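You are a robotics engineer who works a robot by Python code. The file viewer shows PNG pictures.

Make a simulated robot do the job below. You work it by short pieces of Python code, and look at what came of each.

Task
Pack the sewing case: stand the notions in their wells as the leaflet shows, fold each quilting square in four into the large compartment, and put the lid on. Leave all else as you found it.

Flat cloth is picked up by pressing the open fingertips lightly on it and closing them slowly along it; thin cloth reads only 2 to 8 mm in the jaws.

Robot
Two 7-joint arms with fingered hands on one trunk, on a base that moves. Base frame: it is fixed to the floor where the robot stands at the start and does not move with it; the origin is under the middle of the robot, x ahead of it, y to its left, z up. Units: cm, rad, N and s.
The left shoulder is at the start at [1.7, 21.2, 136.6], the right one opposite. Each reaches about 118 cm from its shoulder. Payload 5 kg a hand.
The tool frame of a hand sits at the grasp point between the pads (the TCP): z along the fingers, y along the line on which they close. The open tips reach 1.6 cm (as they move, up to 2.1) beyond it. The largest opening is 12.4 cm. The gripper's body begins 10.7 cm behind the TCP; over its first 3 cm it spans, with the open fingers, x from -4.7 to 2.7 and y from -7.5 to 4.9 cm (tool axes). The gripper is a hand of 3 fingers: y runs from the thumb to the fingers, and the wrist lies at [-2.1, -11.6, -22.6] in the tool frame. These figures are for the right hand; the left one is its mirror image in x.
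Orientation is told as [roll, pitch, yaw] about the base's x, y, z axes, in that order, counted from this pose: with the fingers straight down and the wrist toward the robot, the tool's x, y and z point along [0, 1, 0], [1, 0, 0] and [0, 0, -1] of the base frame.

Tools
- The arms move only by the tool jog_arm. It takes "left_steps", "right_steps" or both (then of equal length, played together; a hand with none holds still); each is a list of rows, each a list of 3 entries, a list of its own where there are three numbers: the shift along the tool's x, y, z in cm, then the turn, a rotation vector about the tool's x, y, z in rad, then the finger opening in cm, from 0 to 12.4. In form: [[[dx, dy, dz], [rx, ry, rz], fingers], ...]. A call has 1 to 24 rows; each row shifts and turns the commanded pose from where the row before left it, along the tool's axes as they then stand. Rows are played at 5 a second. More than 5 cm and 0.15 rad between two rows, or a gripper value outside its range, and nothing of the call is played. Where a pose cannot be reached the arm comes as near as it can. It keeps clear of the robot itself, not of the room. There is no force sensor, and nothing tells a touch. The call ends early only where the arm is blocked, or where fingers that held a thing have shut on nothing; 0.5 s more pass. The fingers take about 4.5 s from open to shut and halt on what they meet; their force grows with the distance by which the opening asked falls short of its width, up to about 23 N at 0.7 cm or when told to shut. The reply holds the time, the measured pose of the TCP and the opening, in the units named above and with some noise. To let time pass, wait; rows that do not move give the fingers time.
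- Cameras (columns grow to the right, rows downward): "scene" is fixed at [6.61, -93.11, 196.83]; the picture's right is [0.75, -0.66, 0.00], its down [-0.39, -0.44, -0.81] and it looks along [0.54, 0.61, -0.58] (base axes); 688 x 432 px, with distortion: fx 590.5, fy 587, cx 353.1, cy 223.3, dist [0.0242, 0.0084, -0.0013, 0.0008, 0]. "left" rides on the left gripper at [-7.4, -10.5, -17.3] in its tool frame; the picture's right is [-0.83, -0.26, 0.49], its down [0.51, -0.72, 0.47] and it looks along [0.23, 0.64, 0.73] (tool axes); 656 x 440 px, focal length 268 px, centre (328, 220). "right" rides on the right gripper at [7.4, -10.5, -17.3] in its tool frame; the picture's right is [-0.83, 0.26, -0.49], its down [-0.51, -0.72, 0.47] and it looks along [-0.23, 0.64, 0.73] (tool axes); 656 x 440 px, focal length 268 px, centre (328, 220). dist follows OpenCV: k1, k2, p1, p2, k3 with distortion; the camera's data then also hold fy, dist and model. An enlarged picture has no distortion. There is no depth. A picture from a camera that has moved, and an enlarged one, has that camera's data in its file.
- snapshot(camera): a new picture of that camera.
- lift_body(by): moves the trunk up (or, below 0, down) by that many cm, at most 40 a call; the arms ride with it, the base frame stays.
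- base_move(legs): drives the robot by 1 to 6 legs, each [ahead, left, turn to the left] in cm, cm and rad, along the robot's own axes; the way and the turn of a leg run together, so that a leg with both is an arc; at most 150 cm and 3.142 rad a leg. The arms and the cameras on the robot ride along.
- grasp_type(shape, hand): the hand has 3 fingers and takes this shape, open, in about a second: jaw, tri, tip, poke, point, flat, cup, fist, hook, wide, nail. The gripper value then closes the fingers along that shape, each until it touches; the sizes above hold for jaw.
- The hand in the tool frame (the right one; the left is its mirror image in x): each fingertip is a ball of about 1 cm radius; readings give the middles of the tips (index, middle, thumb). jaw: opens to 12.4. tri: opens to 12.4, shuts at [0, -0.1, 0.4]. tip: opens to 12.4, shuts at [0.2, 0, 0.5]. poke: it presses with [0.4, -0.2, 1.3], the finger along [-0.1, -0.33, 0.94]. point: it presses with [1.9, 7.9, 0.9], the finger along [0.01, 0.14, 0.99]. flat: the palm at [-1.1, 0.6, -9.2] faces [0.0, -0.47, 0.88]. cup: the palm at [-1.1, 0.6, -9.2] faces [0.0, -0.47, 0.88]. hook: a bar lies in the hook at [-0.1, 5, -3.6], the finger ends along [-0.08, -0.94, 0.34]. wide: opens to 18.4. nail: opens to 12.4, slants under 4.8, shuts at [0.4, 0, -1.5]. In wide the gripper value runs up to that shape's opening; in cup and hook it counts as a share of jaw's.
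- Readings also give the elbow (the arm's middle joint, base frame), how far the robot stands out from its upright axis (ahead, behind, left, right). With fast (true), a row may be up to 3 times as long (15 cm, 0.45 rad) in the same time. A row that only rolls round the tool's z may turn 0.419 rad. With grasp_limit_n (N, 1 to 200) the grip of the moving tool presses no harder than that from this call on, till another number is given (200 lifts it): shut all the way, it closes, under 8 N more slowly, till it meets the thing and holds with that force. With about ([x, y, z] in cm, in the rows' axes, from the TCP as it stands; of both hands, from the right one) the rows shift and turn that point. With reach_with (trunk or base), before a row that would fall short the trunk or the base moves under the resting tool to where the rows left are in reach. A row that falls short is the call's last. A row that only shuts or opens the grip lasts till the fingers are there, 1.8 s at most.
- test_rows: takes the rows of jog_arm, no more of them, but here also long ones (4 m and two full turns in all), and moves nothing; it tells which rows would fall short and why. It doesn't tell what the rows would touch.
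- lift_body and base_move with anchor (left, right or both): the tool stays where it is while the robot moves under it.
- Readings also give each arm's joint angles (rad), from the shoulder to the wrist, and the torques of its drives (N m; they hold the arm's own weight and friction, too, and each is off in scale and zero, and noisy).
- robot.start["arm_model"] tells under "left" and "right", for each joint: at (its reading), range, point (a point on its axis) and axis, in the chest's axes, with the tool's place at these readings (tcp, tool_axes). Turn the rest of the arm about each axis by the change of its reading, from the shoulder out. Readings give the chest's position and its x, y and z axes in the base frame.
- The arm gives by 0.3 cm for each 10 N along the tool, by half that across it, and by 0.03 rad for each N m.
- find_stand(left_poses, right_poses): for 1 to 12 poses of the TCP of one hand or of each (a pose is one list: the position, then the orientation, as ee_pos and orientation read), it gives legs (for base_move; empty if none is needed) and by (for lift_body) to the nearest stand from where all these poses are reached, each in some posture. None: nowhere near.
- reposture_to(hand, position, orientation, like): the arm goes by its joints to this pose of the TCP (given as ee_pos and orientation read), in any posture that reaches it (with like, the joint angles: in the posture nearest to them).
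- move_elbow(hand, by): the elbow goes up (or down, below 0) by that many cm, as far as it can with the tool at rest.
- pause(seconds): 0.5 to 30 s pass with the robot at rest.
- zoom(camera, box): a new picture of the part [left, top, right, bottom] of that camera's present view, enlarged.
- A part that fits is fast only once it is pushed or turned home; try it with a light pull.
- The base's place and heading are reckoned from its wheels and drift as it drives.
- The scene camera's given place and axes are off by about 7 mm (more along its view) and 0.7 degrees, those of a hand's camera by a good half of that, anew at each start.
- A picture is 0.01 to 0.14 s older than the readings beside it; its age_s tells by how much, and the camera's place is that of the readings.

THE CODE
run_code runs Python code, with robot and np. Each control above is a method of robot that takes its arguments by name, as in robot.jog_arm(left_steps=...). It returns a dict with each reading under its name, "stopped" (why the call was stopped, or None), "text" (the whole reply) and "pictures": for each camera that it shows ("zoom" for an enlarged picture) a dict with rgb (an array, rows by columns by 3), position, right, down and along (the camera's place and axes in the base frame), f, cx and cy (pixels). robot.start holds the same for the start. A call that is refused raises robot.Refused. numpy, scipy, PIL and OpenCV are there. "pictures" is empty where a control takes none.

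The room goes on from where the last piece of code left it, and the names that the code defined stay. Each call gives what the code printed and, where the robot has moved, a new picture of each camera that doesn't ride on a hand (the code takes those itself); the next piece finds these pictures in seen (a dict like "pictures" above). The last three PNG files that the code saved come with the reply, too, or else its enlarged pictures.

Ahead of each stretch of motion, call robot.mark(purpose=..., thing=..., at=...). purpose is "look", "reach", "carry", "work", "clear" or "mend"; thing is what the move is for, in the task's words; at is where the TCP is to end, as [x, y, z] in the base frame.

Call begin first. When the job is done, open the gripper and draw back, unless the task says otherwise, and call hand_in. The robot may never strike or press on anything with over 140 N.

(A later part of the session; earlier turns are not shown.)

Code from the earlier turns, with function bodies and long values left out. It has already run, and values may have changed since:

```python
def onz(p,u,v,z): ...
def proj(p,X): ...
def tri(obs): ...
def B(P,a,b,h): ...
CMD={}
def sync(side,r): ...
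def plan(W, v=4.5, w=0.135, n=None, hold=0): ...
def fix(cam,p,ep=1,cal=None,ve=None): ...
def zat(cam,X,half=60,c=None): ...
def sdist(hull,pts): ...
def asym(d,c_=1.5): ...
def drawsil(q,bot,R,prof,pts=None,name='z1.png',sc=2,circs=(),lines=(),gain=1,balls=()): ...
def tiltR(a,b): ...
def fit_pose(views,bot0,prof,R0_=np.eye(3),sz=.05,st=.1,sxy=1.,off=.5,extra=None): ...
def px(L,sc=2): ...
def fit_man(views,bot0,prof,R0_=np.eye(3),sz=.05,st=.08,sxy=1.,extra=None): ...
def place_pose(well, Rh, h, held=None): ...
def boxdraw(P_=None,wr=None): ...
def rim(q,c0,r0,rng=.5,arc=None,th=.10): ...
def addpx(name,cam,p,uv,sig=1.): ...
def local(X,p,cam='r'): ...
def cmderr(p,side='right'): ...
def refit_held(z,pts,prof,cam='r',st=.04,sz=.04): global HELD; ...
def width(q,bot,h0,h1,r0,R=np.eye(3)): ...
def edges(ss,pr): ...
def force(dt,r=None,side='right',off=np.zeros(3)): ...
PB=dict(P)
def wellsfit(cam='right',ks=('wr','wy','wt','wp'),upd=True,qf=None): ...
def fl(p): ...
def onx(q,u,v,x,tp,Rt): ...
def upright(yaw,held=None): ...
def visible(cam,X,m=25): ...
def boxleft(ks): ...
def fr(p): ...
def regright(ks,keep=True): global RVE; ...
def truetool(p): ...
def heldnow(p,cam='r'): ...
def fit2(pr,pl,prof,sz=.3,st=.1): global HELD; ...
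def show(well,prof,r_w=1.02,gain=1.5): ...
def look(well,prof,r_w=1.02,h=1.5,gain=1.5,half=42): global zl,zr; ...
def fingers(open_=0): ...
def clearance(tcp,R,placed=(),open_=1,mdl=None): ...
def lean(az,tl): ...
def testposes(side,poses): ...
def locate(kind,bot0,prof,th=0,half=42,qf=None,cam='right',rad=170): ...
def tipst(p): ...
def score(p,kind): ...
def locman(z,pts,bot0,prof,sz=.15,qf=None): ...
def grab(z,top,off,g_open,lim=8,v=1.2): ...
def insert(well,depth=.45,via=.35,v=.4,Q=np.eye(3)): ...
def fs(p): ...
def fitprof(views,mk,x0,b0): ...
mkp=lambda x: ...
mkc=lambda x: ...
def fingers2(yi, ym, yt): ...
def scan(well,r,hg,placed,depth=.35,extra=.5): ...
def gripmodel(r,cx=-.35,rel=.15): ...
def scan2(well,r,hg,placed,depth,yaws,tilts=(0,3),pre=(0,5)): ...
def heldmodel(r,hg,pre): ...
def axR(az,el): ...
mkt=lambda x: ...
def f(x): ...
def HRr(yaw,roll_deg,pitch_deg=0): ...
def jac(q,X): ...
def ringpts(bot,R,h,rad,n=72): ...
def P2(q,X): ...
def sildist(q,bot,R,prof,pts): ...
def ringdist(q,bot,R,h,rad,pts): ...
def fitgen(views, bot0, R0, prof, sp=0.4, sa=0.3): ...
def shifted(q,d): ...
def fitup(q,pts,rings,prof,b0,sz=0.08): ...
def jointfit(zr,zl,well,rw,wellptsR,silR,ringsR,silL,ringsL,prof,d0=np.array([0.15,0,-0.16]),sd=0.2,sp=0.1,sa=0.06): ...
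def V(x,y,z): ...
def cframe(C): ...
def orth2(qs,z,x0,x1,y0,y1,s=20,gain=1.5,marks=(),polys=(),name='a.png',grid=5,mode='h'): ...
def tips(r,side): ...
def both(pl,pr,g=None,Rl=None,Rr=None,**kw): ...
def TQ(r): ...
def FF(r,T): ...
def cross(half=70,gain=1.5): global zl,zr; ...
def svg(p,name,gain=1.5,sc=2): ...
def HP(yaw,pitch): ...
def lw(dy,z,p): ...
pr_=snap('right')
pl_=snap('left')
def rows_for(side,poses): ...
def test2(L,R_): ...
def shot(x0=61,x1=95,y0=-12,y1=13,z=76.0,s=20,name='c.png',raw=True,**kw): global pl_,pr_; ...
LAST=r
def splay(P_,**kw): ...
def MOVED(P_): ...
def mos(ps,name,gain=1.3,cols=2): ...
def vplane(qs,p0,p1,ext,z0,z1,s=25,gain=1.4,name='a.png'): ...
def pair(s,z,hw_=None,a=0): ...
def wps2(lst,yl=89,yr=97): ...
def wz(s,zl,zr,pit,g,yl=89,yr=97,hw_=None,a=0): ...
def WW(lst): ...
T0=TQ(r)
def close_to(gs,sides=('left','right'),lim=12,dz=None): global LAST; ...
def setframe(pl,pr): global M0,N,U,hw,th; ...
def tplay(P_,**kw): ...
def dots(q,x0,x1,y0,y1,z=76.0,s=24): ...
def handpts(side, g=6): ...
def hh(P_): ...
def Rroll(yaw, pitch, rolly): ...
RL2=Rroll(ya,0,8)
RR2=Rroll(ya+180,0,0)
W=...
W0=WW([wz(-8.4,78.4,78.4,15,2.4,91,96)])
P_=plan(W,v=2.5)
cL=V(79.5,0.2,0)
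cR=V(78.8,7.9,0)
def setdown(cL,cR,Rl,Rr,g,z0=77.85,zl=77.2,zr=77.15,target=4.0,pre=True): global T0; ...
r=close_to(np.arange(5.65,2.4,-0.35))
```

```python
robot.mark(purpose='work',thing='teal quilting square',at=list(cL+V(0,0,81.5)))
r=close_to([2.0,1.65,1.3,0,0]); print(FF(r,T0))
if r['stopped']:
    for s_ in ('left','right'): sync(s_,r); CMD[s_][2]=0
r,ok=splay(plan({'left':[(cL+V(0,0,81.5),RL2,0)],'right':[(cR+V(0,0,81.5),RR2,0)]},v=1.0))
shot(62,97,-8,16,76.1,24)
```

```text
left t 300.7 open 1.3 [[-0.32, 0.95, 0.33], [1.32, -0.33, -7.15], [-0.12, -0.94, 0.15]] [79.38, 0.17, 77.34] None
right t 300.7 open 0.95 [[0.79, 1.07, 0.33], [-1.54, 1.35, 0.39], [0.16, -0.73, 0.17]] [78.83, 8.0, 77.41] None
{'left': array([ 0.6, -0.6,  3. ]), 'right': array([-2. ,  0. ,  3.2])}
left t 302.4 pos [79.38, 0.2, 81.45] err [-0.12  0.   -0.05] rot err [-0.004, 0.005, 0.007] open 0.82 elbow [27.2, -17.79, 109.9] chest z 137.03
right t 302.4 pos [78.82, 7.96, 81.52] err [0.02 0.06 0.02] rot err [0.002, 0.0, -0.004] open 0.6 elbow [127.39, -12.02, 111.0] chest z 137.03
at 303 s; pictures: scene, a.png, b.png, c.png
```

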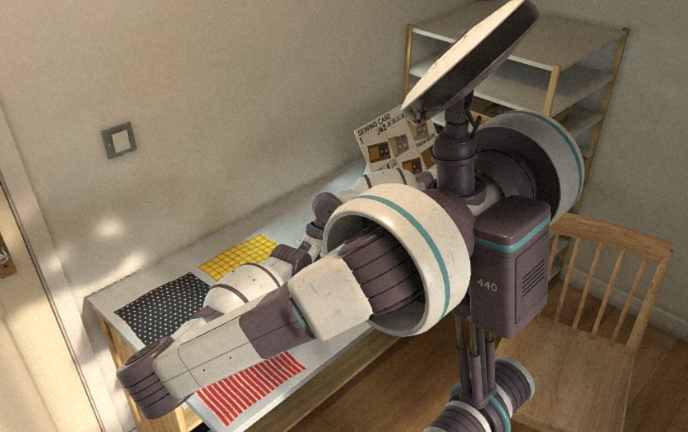

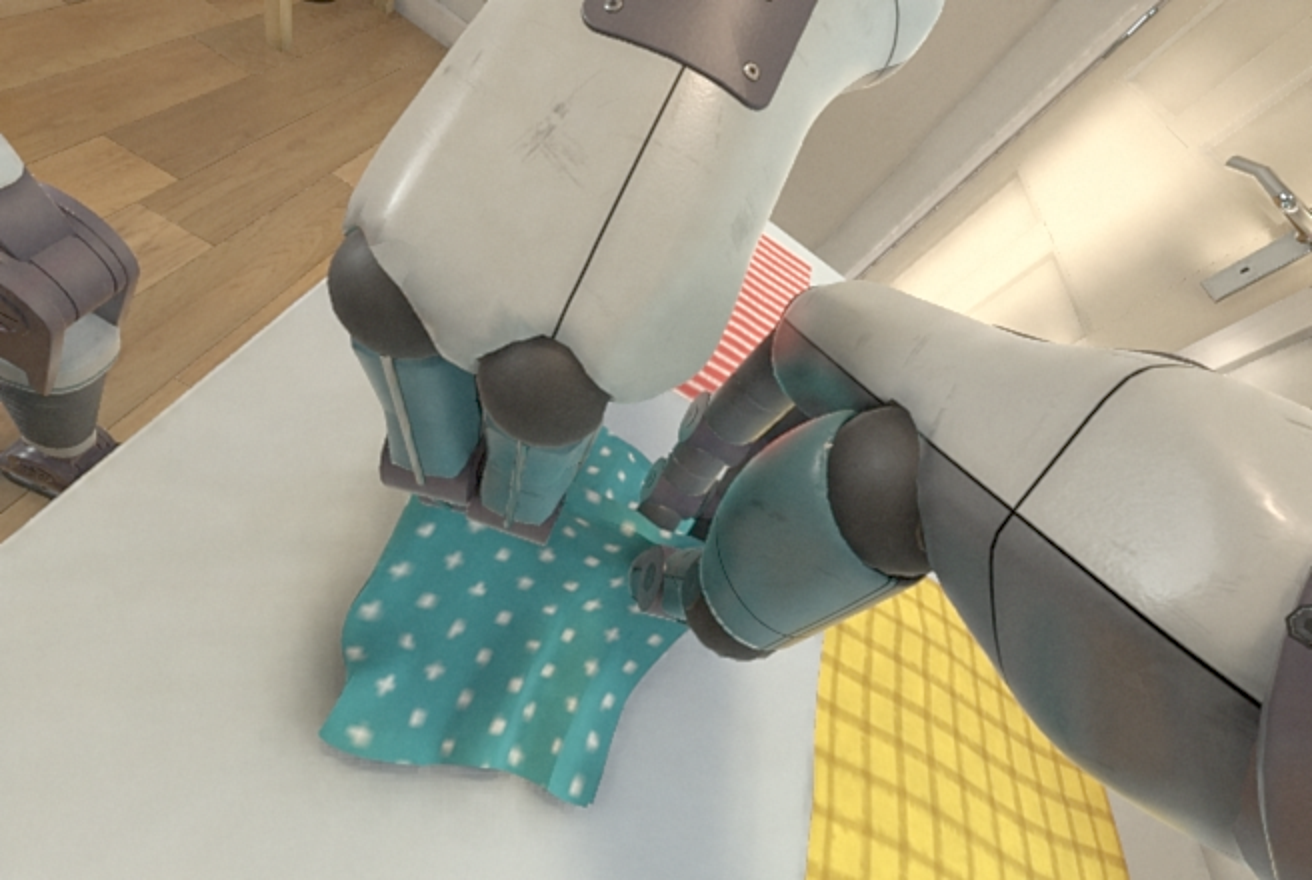

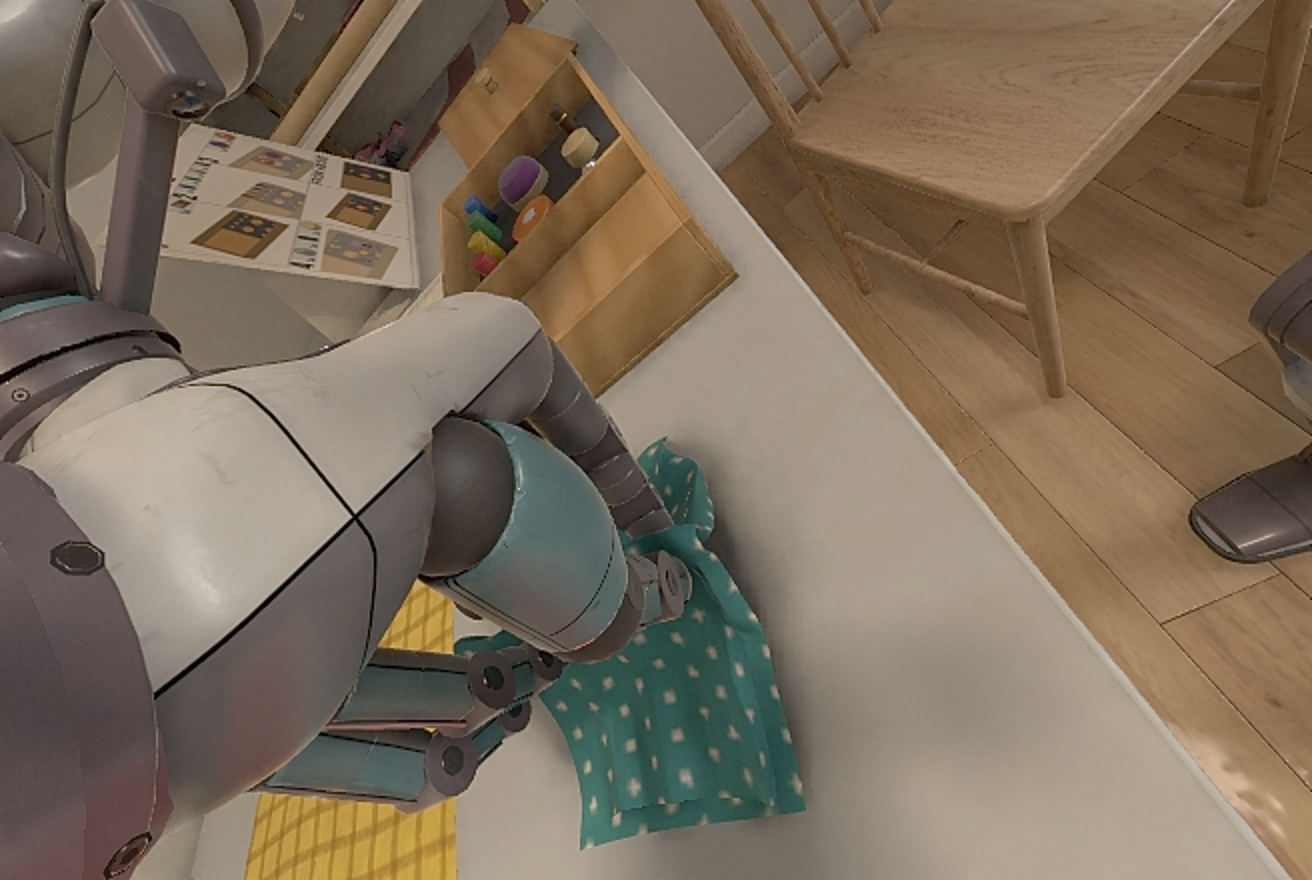

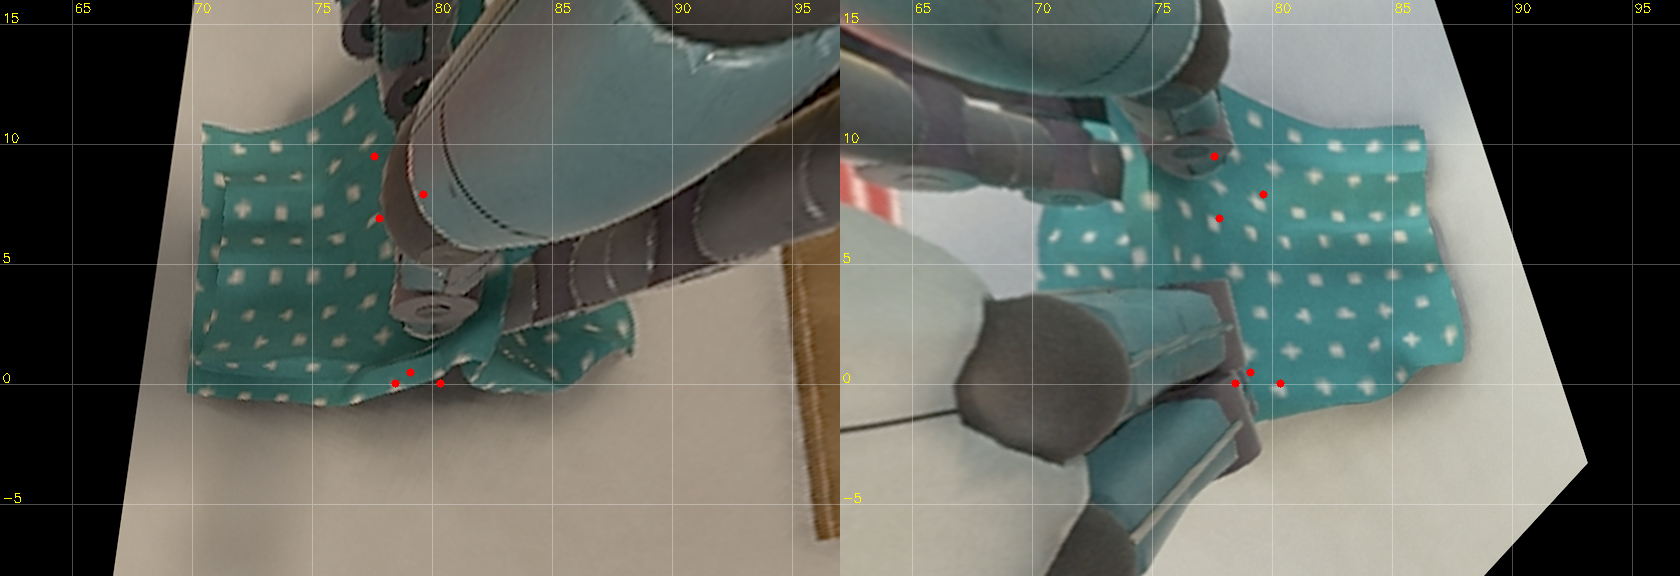

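```python
print(PB)
angB=np.degrees(0.1059)
def inb(X,Y,z,sp,Rl,Rr,g=0,leftnear=True):
    # X, Y: box coordinates of the near hand; sp: spacing
    a=np.array(B(PB,X,Y,0)); b=np.array(B(PB,X,Y+sp,0)); a[2]=z; b[2]=z
    return ((a,Rl,g),(b,Rr,g)) if leftnear else ((b,Rl,g),(a,Rr,g))
sp=np.linalg.norm(cL-cR); print(sp)
RL3=Rroll(angB,0,8); RR3=Rroll(angB+180,0,0)
W=WW([((cL+V(1,0,89),RL2,0),(cR+V(1,0,89),RR2,0)),((cL+V(8,-0.5,95.3),RL3,0),(cR+V(8,-0.5,95.3),RR3,0)),inb(0,4.2,95.6,sp,RL3,RR3),inb(5.5,4.2,95.0,sp,RL3,RR3)])
robot.mark(purpose='carry',thing='teal quilting square',at=list(W['left'][-1][0]))
P_=plan(W,v=[2.0,2.4,2.6,1.8]); print(hh(P_))
r,ok=tplay(P_)
shot(88,122,-10,18,76.4,24)
```

```text
{'zt': np.float64(75.69925009038516), 'bx': np.float64(96.71500991219517), 'by': np.float64(-6.758559717784576), 'ba': np.float64(0.10587107622979602), 'L': np.float64(35.94153025120379), 'W': np.float64(20.925504210001563), 'H': np.float64(5.590755122312142), 'zf': np.float64(1.420749909614834), 'fl': np.float64(0.6532330223017316), 't': np.float64(0.5230915178928461), 'dx': np.float64(17.24087645163228), 'dh': np.float64(3.9634428371347648), 'w_sy': np.float64(17.353376552794966), 'w_bx': np.float64(32.90503646575268), 'w_p': np.float64(4.120590435107097), 'w_my': np.float64(11.517057555603074), 'w_px': np.float64(30.796661810704), 'w_tx': np.float64(22.34894417210613), 'w_fy': np.float64(4.513094257077406), 'w_nx': np.float64(32.39401776817117), 'w_wx': np.float64(26.850906506772873), 'w_hx': np.float64(21.48281089503857)}
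7.731752712031083
[2.0, 2.0, 2.0, 2.0, 2.0, 2.0, 2.0, 2.0, 2.0, 2.0, 2.0, 2.0, 2.0, 2.0, 2.0, 2.0]
left t 306.2 pos [101.67, -1.82, 94.89] err [-0.07  0.18 -0.11] rot err [-0.002, 0.005, 0.004] open 0.82 elbow [46.89, -6.29, 109.61] chest z 137.07
right t 306.2 pos [100.98, 5.7, 95.06] err [0.06 0.01 0.06] rot err [0.0, 0.0, -0.006] open 0.6 elbow [141.91, -23.2, 124.88] chest z 137.07
at 306 s; pictures: scene, a.png, b.png, c.png
```

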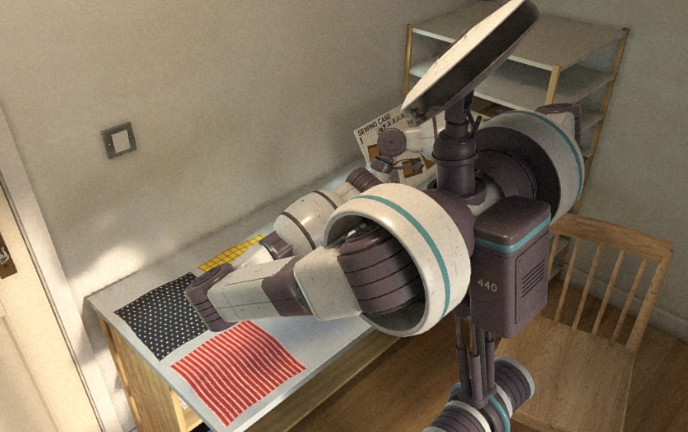

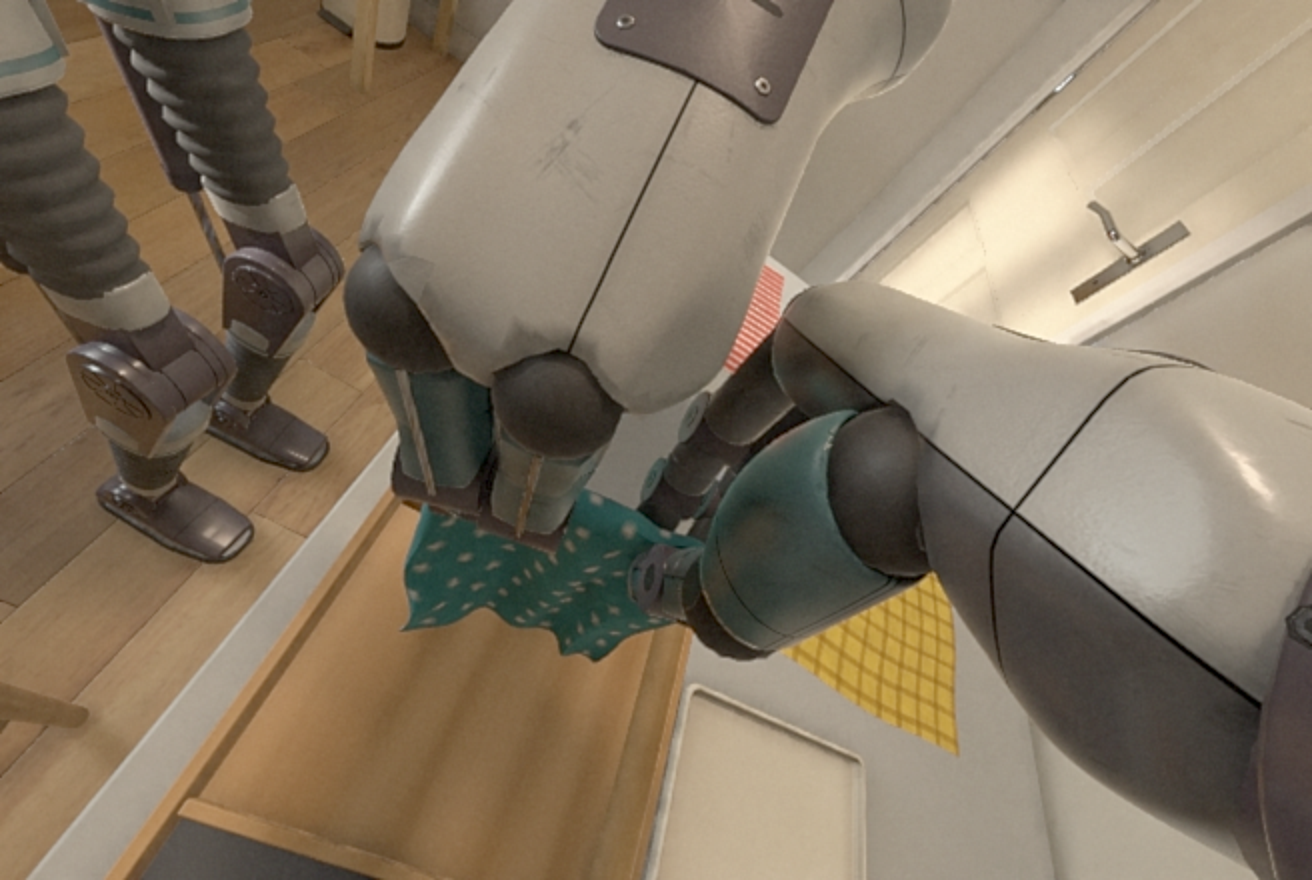

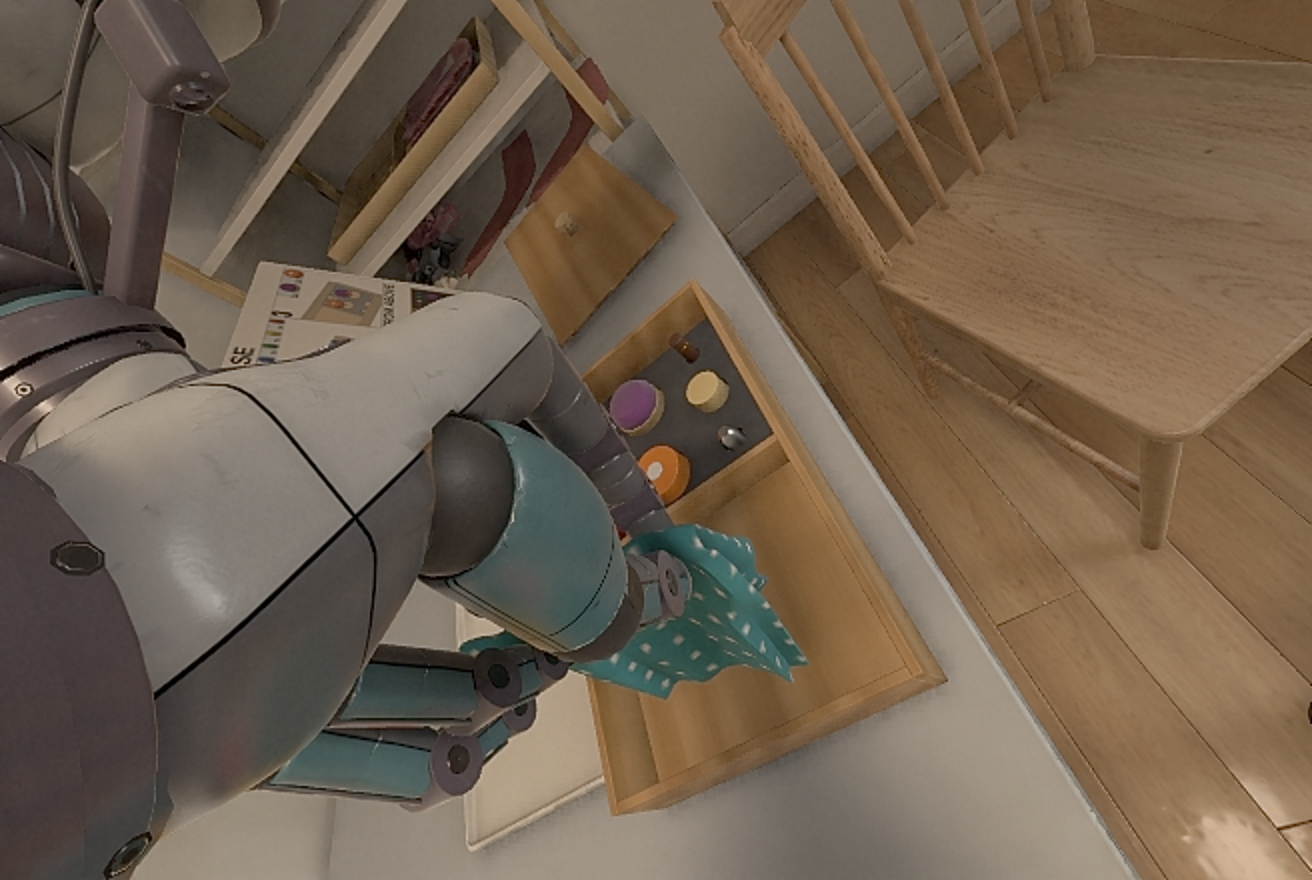

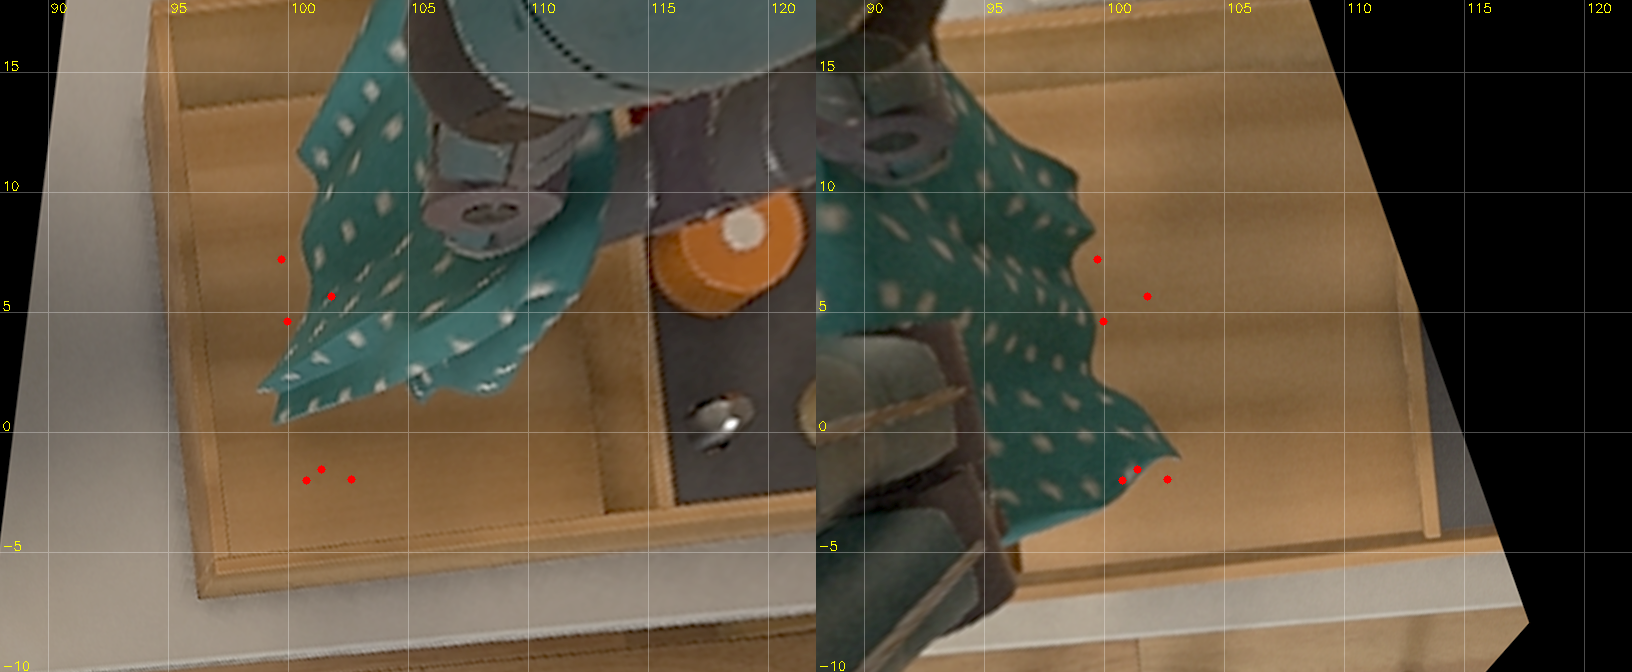

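```python
def toB(p):
    c,s_=np.cos(PB['ba']),np.sin(PB['ba']); d=np.array(p[:2])-[PB['bx'],PB['by']]
    return np.round([c*d[0]+s_*d[1],-s_*d[0]+c*d[1],p[2]],1)
ql,qr=fix('l',pl_),fix('r',pr_)
for z in (84,85):
    print(z,'left half',[toB(onz(ql,u/2,v/2,z)) for u,v in [(792,682),(807,662),(665,697),(755,592)]])
    print(z,'right half',[toB(onz(qr,u/2,v/2,z)) for u,v in [(402,630),(487,607),(562,654),(595,660)]])
X,res=tri([(ql,755/2,592/2),(qr,402/2,630/2)]); print(toB(X),res)
```

```text
84 left half [array([ 1.1,  5.3, 84. ]), array([ 1.6,  4.2, 84. ]), array([ 3.3, 12.9, 84. ]), array([ 6. ,  5.3, 84. ])]
84 right half [array([ 8.8,  4.9, 84. ]), array([ 6.2,  8. , 84. ]), array([ 6.8, 12.6, 84. ]), array([ 6.4, 14.5, 84. ])]
85 left half [array([ 0.8,  4.9, 85. ]), array([ 1.3,  3.8, 85. ]), array([ 3. , 12.2, 85. ]), array([ 5.6,  4.9, 85. ])]
85 right half [array([ 9. ,  4.9, 85. ]), array([ 6.6,  7.9, 85. ]), array([ 7.1, 12.3, 85. ]), array([ 6.7, 14.1, 85. ])]
[ 7.6  5.7 80.9] [0.84, 0.84]
at 306 s; pictures: none, as the robot has not moved
```

```python
Y0=3.8
W=WW([inb(6.6,Y0,93.2,sp,RL3,RR3),inb(6.0,Y0,90.8,sp,RL3,RR3),inb(0.6,Y0,88.9,sp,RL3,RR3),inb(0.4,Y0,88.0,sp,RL3,RR3),inb(3.8,Y0,85.7,sp,RL3,RR3),inb(11.0,Y0,80.8,sp,RL3,RR3),inb(13.3,Y0,79.9,sp,RL3,RR3)])
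robot.mark(purpose='carry',thing='teal quilting square',at=list(W['left'][-1][0]))
P_=plan(W,v=[1.4,1.4,1.4,0.7,1.3,1.6,1.1]); print(len(P_['left'][0]))
r,ok=tplay(P_)
shot(92,120,-9,18,76.7,26)
```

```text
21
left t 311.3 pos [109.42, -1.4, 79.8] err [-0.12  0.17 -0.1 ] rot err [-0.004, 0.005, 0.004] open 0.82 elbow [54.3, -10.08, 103.18] chest z 136.94
right t 311.3 pos [108.81, 6.09, 80.01] err [ 0.09 -0.02  0.11] rot err [0.002, -0.003, -0.008] open 0.6 elbow [141.4, -24.62, 121.48] chest z 136.94
at 312 s; pictures: scene, a.png, b.png, c.png
```

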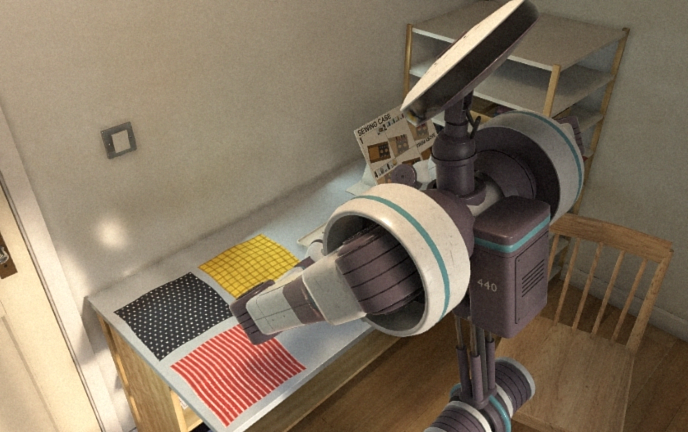

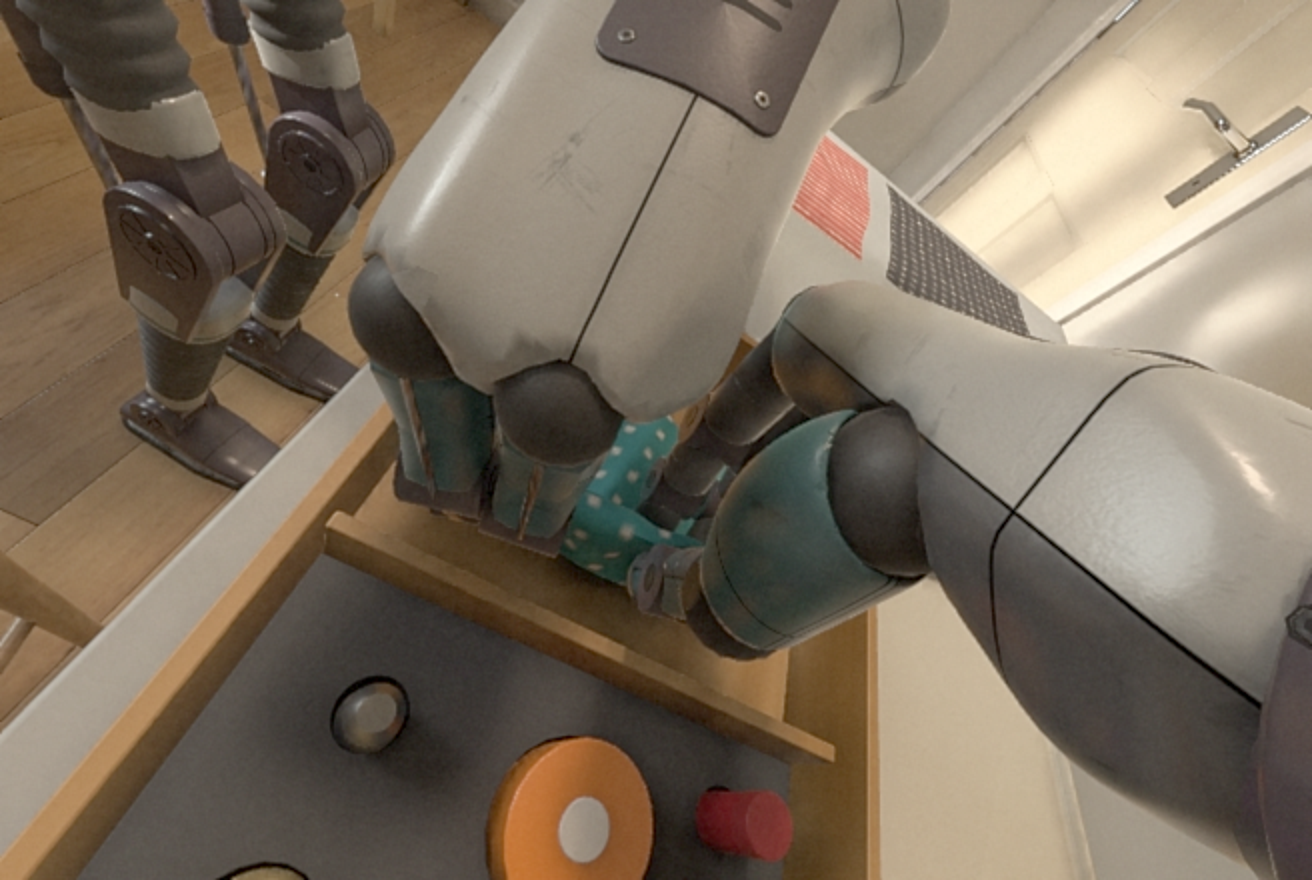

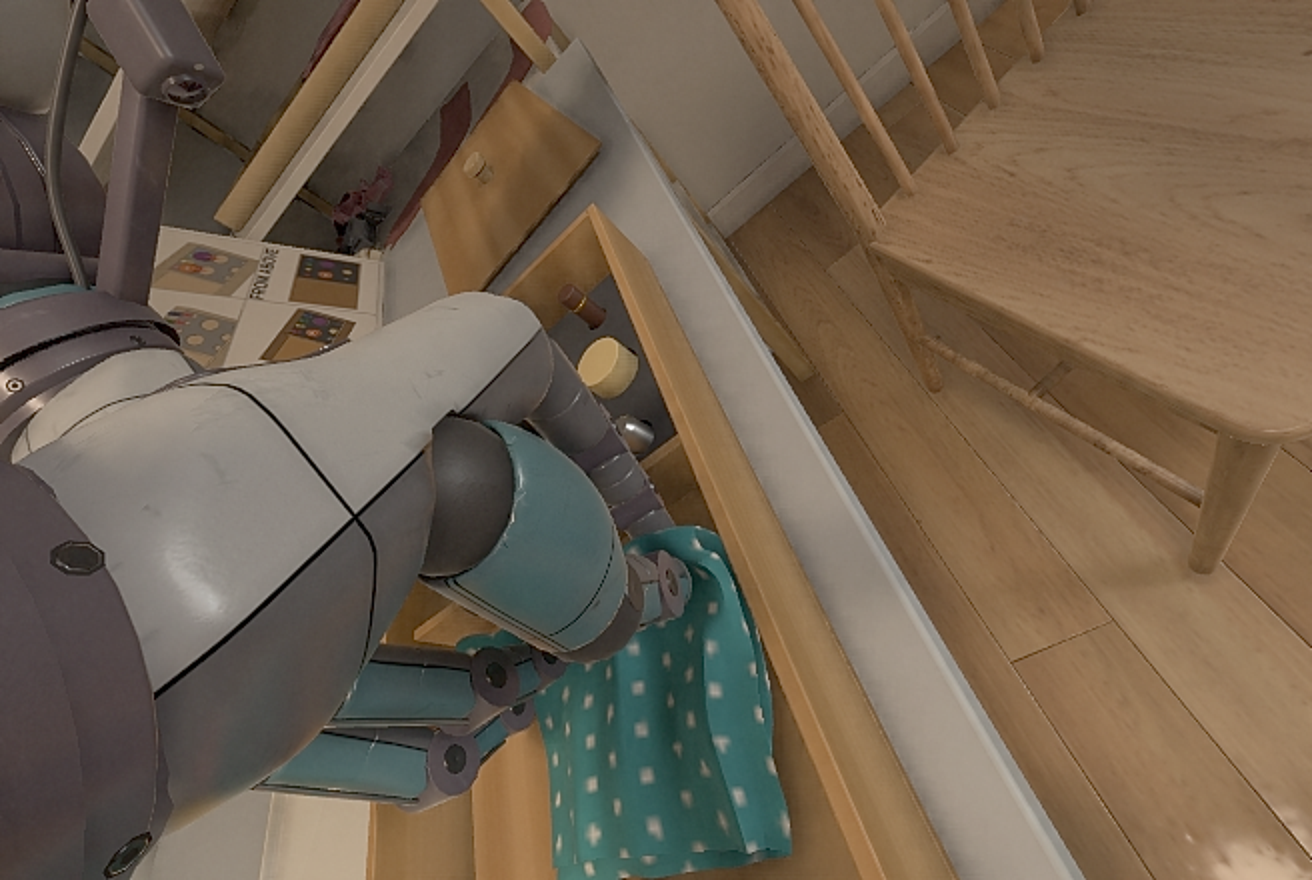

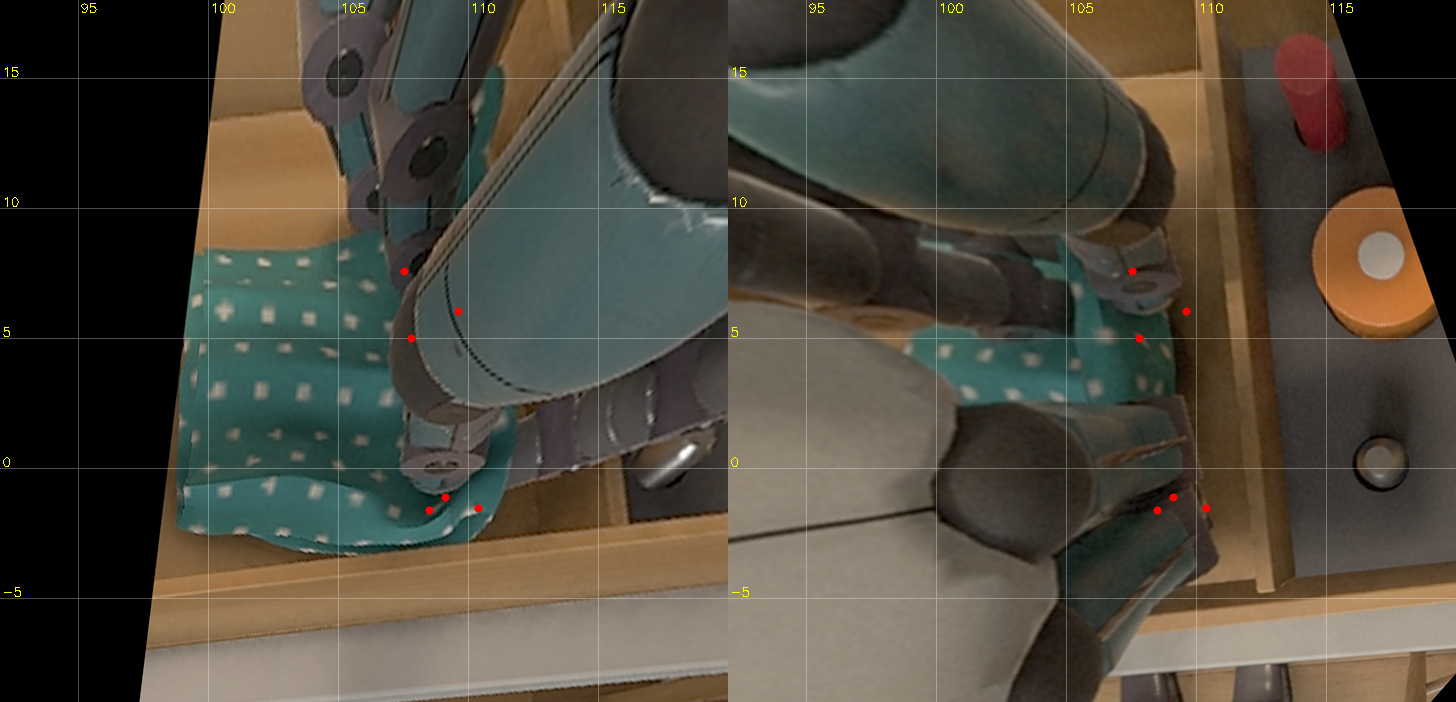

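```python
W=WW([inb(13.7,Y0,79.9,sp,RL3,RR3,2.4)])
robot.mark(purpose='clear',thing='teal quilting square',at=list(W['left'][-1][0]))
r,ok=splay(plan(W,n=4))
a,b=inb(13.7,Y0,84.5,sp,RL3,RR3,3.2)
W={'left':[a,(V(98,-1.5,88),Rroll(15,0,5),4.5),(V(88,4,89),HP(45,0),5.5)],'right':[b,(V(109,7,88),HP(176,0),4.5),(V(107,11,90),HP(145,0),5.5)]}
robot.mark(purpose='clear',thing='teal quilting square',at=list(W['left'][-1][0]))
P_=plan(W,v=[1.5,3,3.5]); print(hh(P_))
r,ok=tplay(P_)
shot(92,120,-9,18,76.9,26)
```

```text
left t 312.9 pos [109.83, -1.35, 79.8] err [-0.11  0.18 -0.1 ] rot err [-0.004, 0.005, 0.004] open 2.35 elbow [54.7, -10.09, 103.21] chest z 136.94
right t 312.9 pos [109.14, 6.14, 80.02] err [ 0.02 -0.02  0.12] rot err [0.002, -0.003, -0.006] open 2.33 elbow [141.51, -24.67, 121.6] chest z 136.94
[2.0, 2.0, 2.0, 1.9, 1.7, 1.7, 2.4, 2.4, 2.5, 3.4, 5.1, 6.8, 7.6]
left t 316.0 pos [87.97, 4.14, 88.98] err [-0.03  0.14 -0.02] rot err [-0.004, 0.004, 0.002] open 5.38 elbow [36.7, -15.5, 104.2] chest z 137.03
right t 316.0 pos [107.06, 10.94, 90.11] err [ 0.06 -0.06  0.11] rot err [-0.003, -0.0, -0.002] open 5.4 elbow [143.7, -26.98, 126.71] chest z 137.03
at 316 s; pictures: scene, a.png, b.png, c.png
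```

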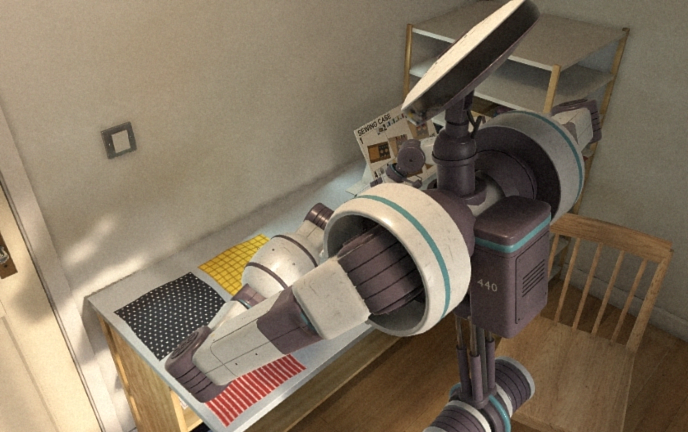

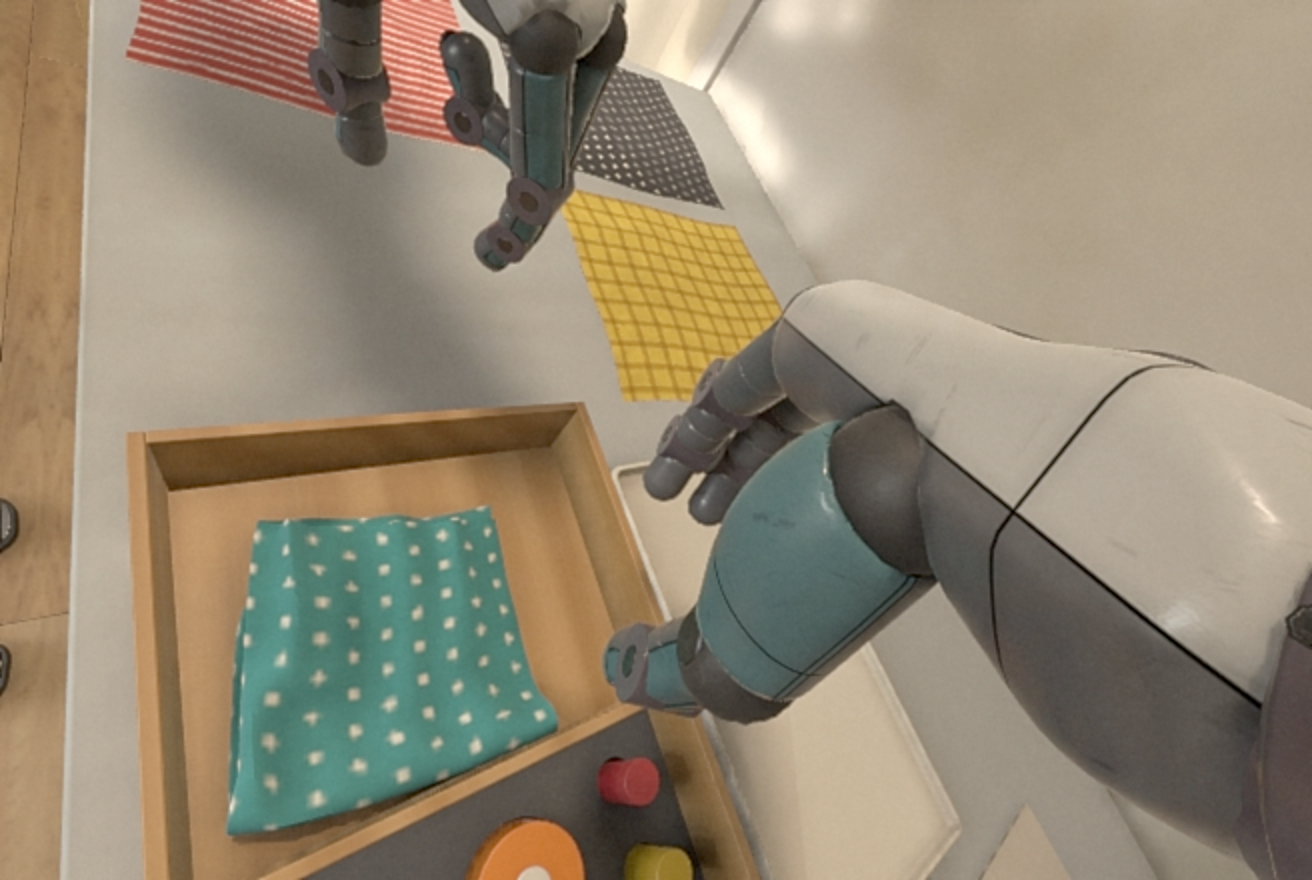

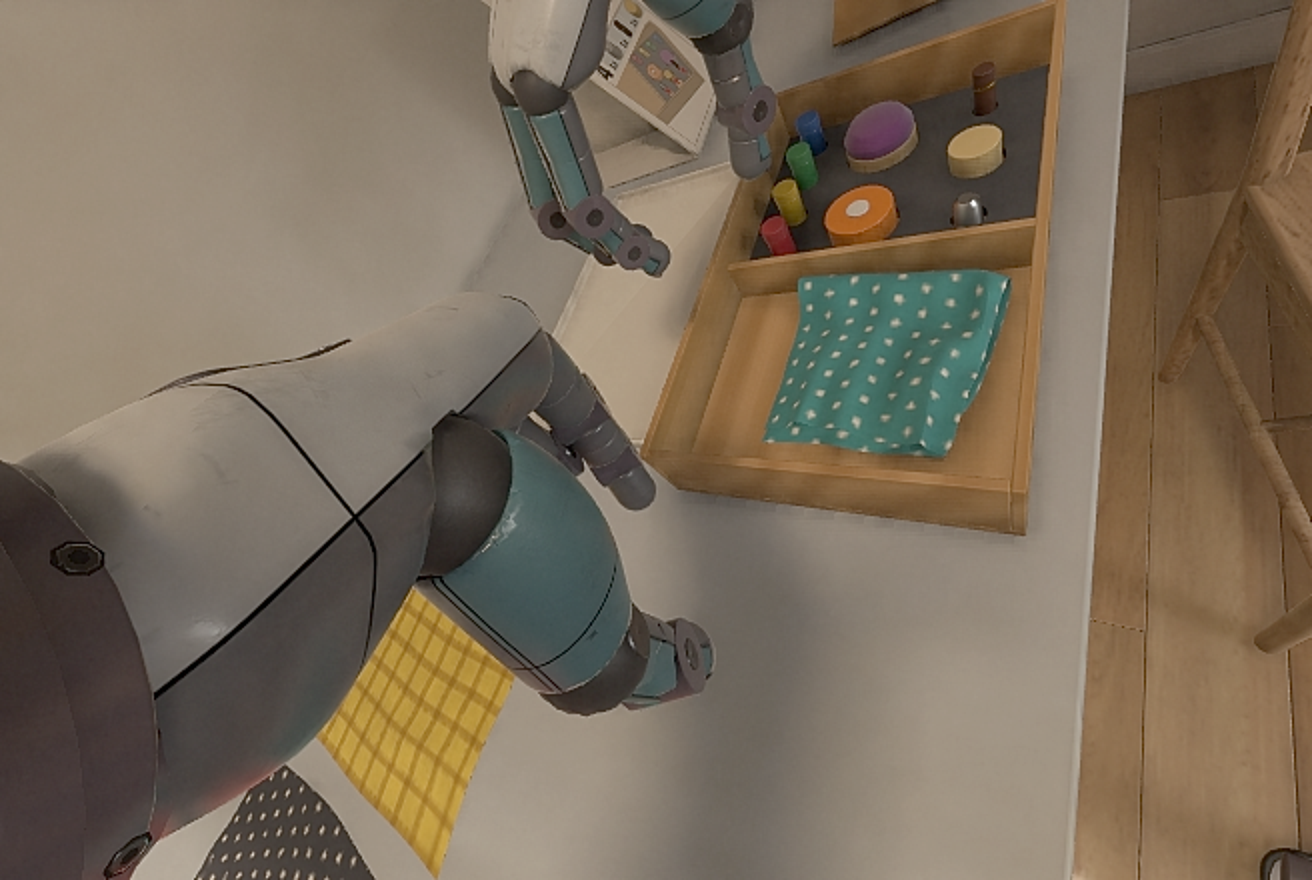

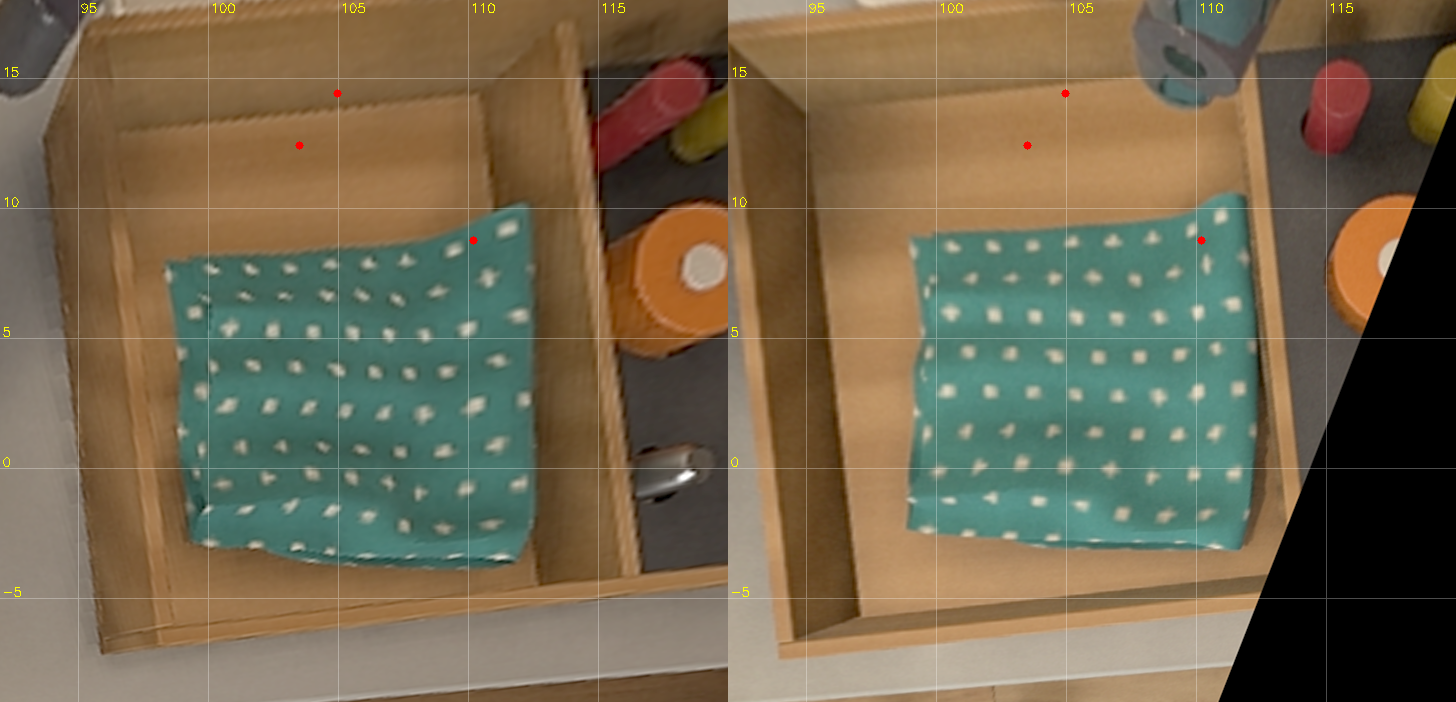

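```python
z1=zat('left',V(104,2,77),half=55); z2=zat('right',V(104,2,77),half=100)
mos([z1,z2],'a.png',1.3)
ql,qr=fix('l',pl_),fix('r',pr_)
def st(a,b,z=76.9,x0=92,y1=18,s=26,off=728):
    A=V(x0+a[0]/s,y1-a[1]/s,z); B_=V(x0+(b[0]-off)/s,y1-b[1]/s,z)
    X,res=tri([(ql,*proj(ql,A)[0]),(qr,*proj(qr,B_)[0])]); return toB(X),res[0]
for a,b in [((272,329),(992,315)),((313,331),(1034,316)),((376,372),(1098,357)),((312,474),(1022,463)),((290,507),(991,498)),((369,517),(1082,506)),((443,524),(1165,516)),((489,524),(1206,514)),((497,445),(1215,433)),((468,329),(1198,312)),((507,229),(1220,215)),((519,315),(1233,304)),((476,405),(1197,393))]:
    print(st(a,b))
```

```text
(array([ 6.9, 11.6, 77.1]), 0.29)
(array([ 8.4, 11.4, 77.1]), 0.3)
(array([10.7,  9.6, 77. ]), 0.3)
(array([ 7.5,  5.9, 77.5]), 0.29)
(array([ 6.3,  4.7, 77.9]), 0.3)
(array([ 9.5,  4. , 77.4]), 0.28)
(array([12.6,  3.4, 77.1]), 0.18)
(array([14.2,  3.3, 77.2]), 0.24)
(array([14.8,  6.3, 77.2]), 0.27)
(array([14.7, 11. , 76.7]), 0.3)
(array([15.9, 14.4, 77.5]), 0.32)
(array([16. , 11. , 77.4]), 0.27)
(array([14.3,  7.9, 77.1]), 0.26)
at 316 s; pictures: a.png
```

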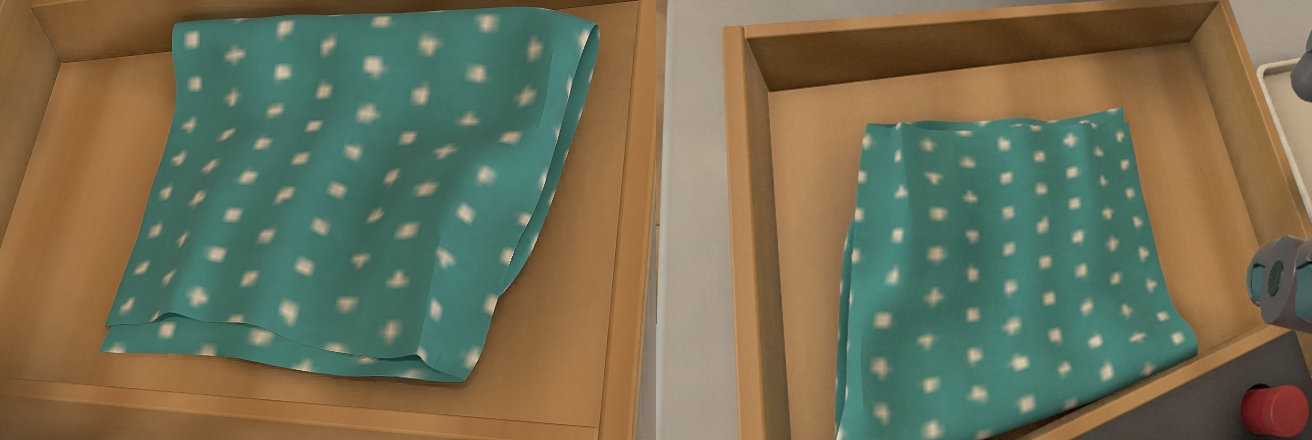

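```python
RL=HP(91,0.3); RR=HP(96,0.5)
W={'left':[(V(76,16,88),HP(72,0),5.5),(V(67.4,27.4,84),RL,5.5)],'right':[(V(97,21,88.5),HP(118,0),5.5),(V(87.8,28.8,84),RR,5.5)]}
robot.mark(purpose='reach',thing='yellow quilting square',at=list(W['left'][-1][0]))
P_=plan(W,v=[4,3.2]); print(hh(P_))
r,ok=tplay(P_)
shot(60,95,15,50,75.85,22)
```

```text
[8.0, 8.9, 10.0, 11.3, 9.7, 7.5, 5.4, 3.4, 1.4, 0.6]
left t 318.5 pos [67.22, 27.49, 84.0] err [-0.18  0.09  0.  ] rot err [-0.005, 0.004, -0.002] open 5.38 elbow [34.6, -16.0, 105.1] chest z 137.04
right t 318.5 pos [87.91, 28.8, 84.12] err [0.11 0.   0.12] rot err [0.001, 0.002, -0.001] open 5.42 elbow [124.71, -11.69, 108.59] chest z 137.04
at 318 s; pictures: scene, a.png, b.png, c.png
```

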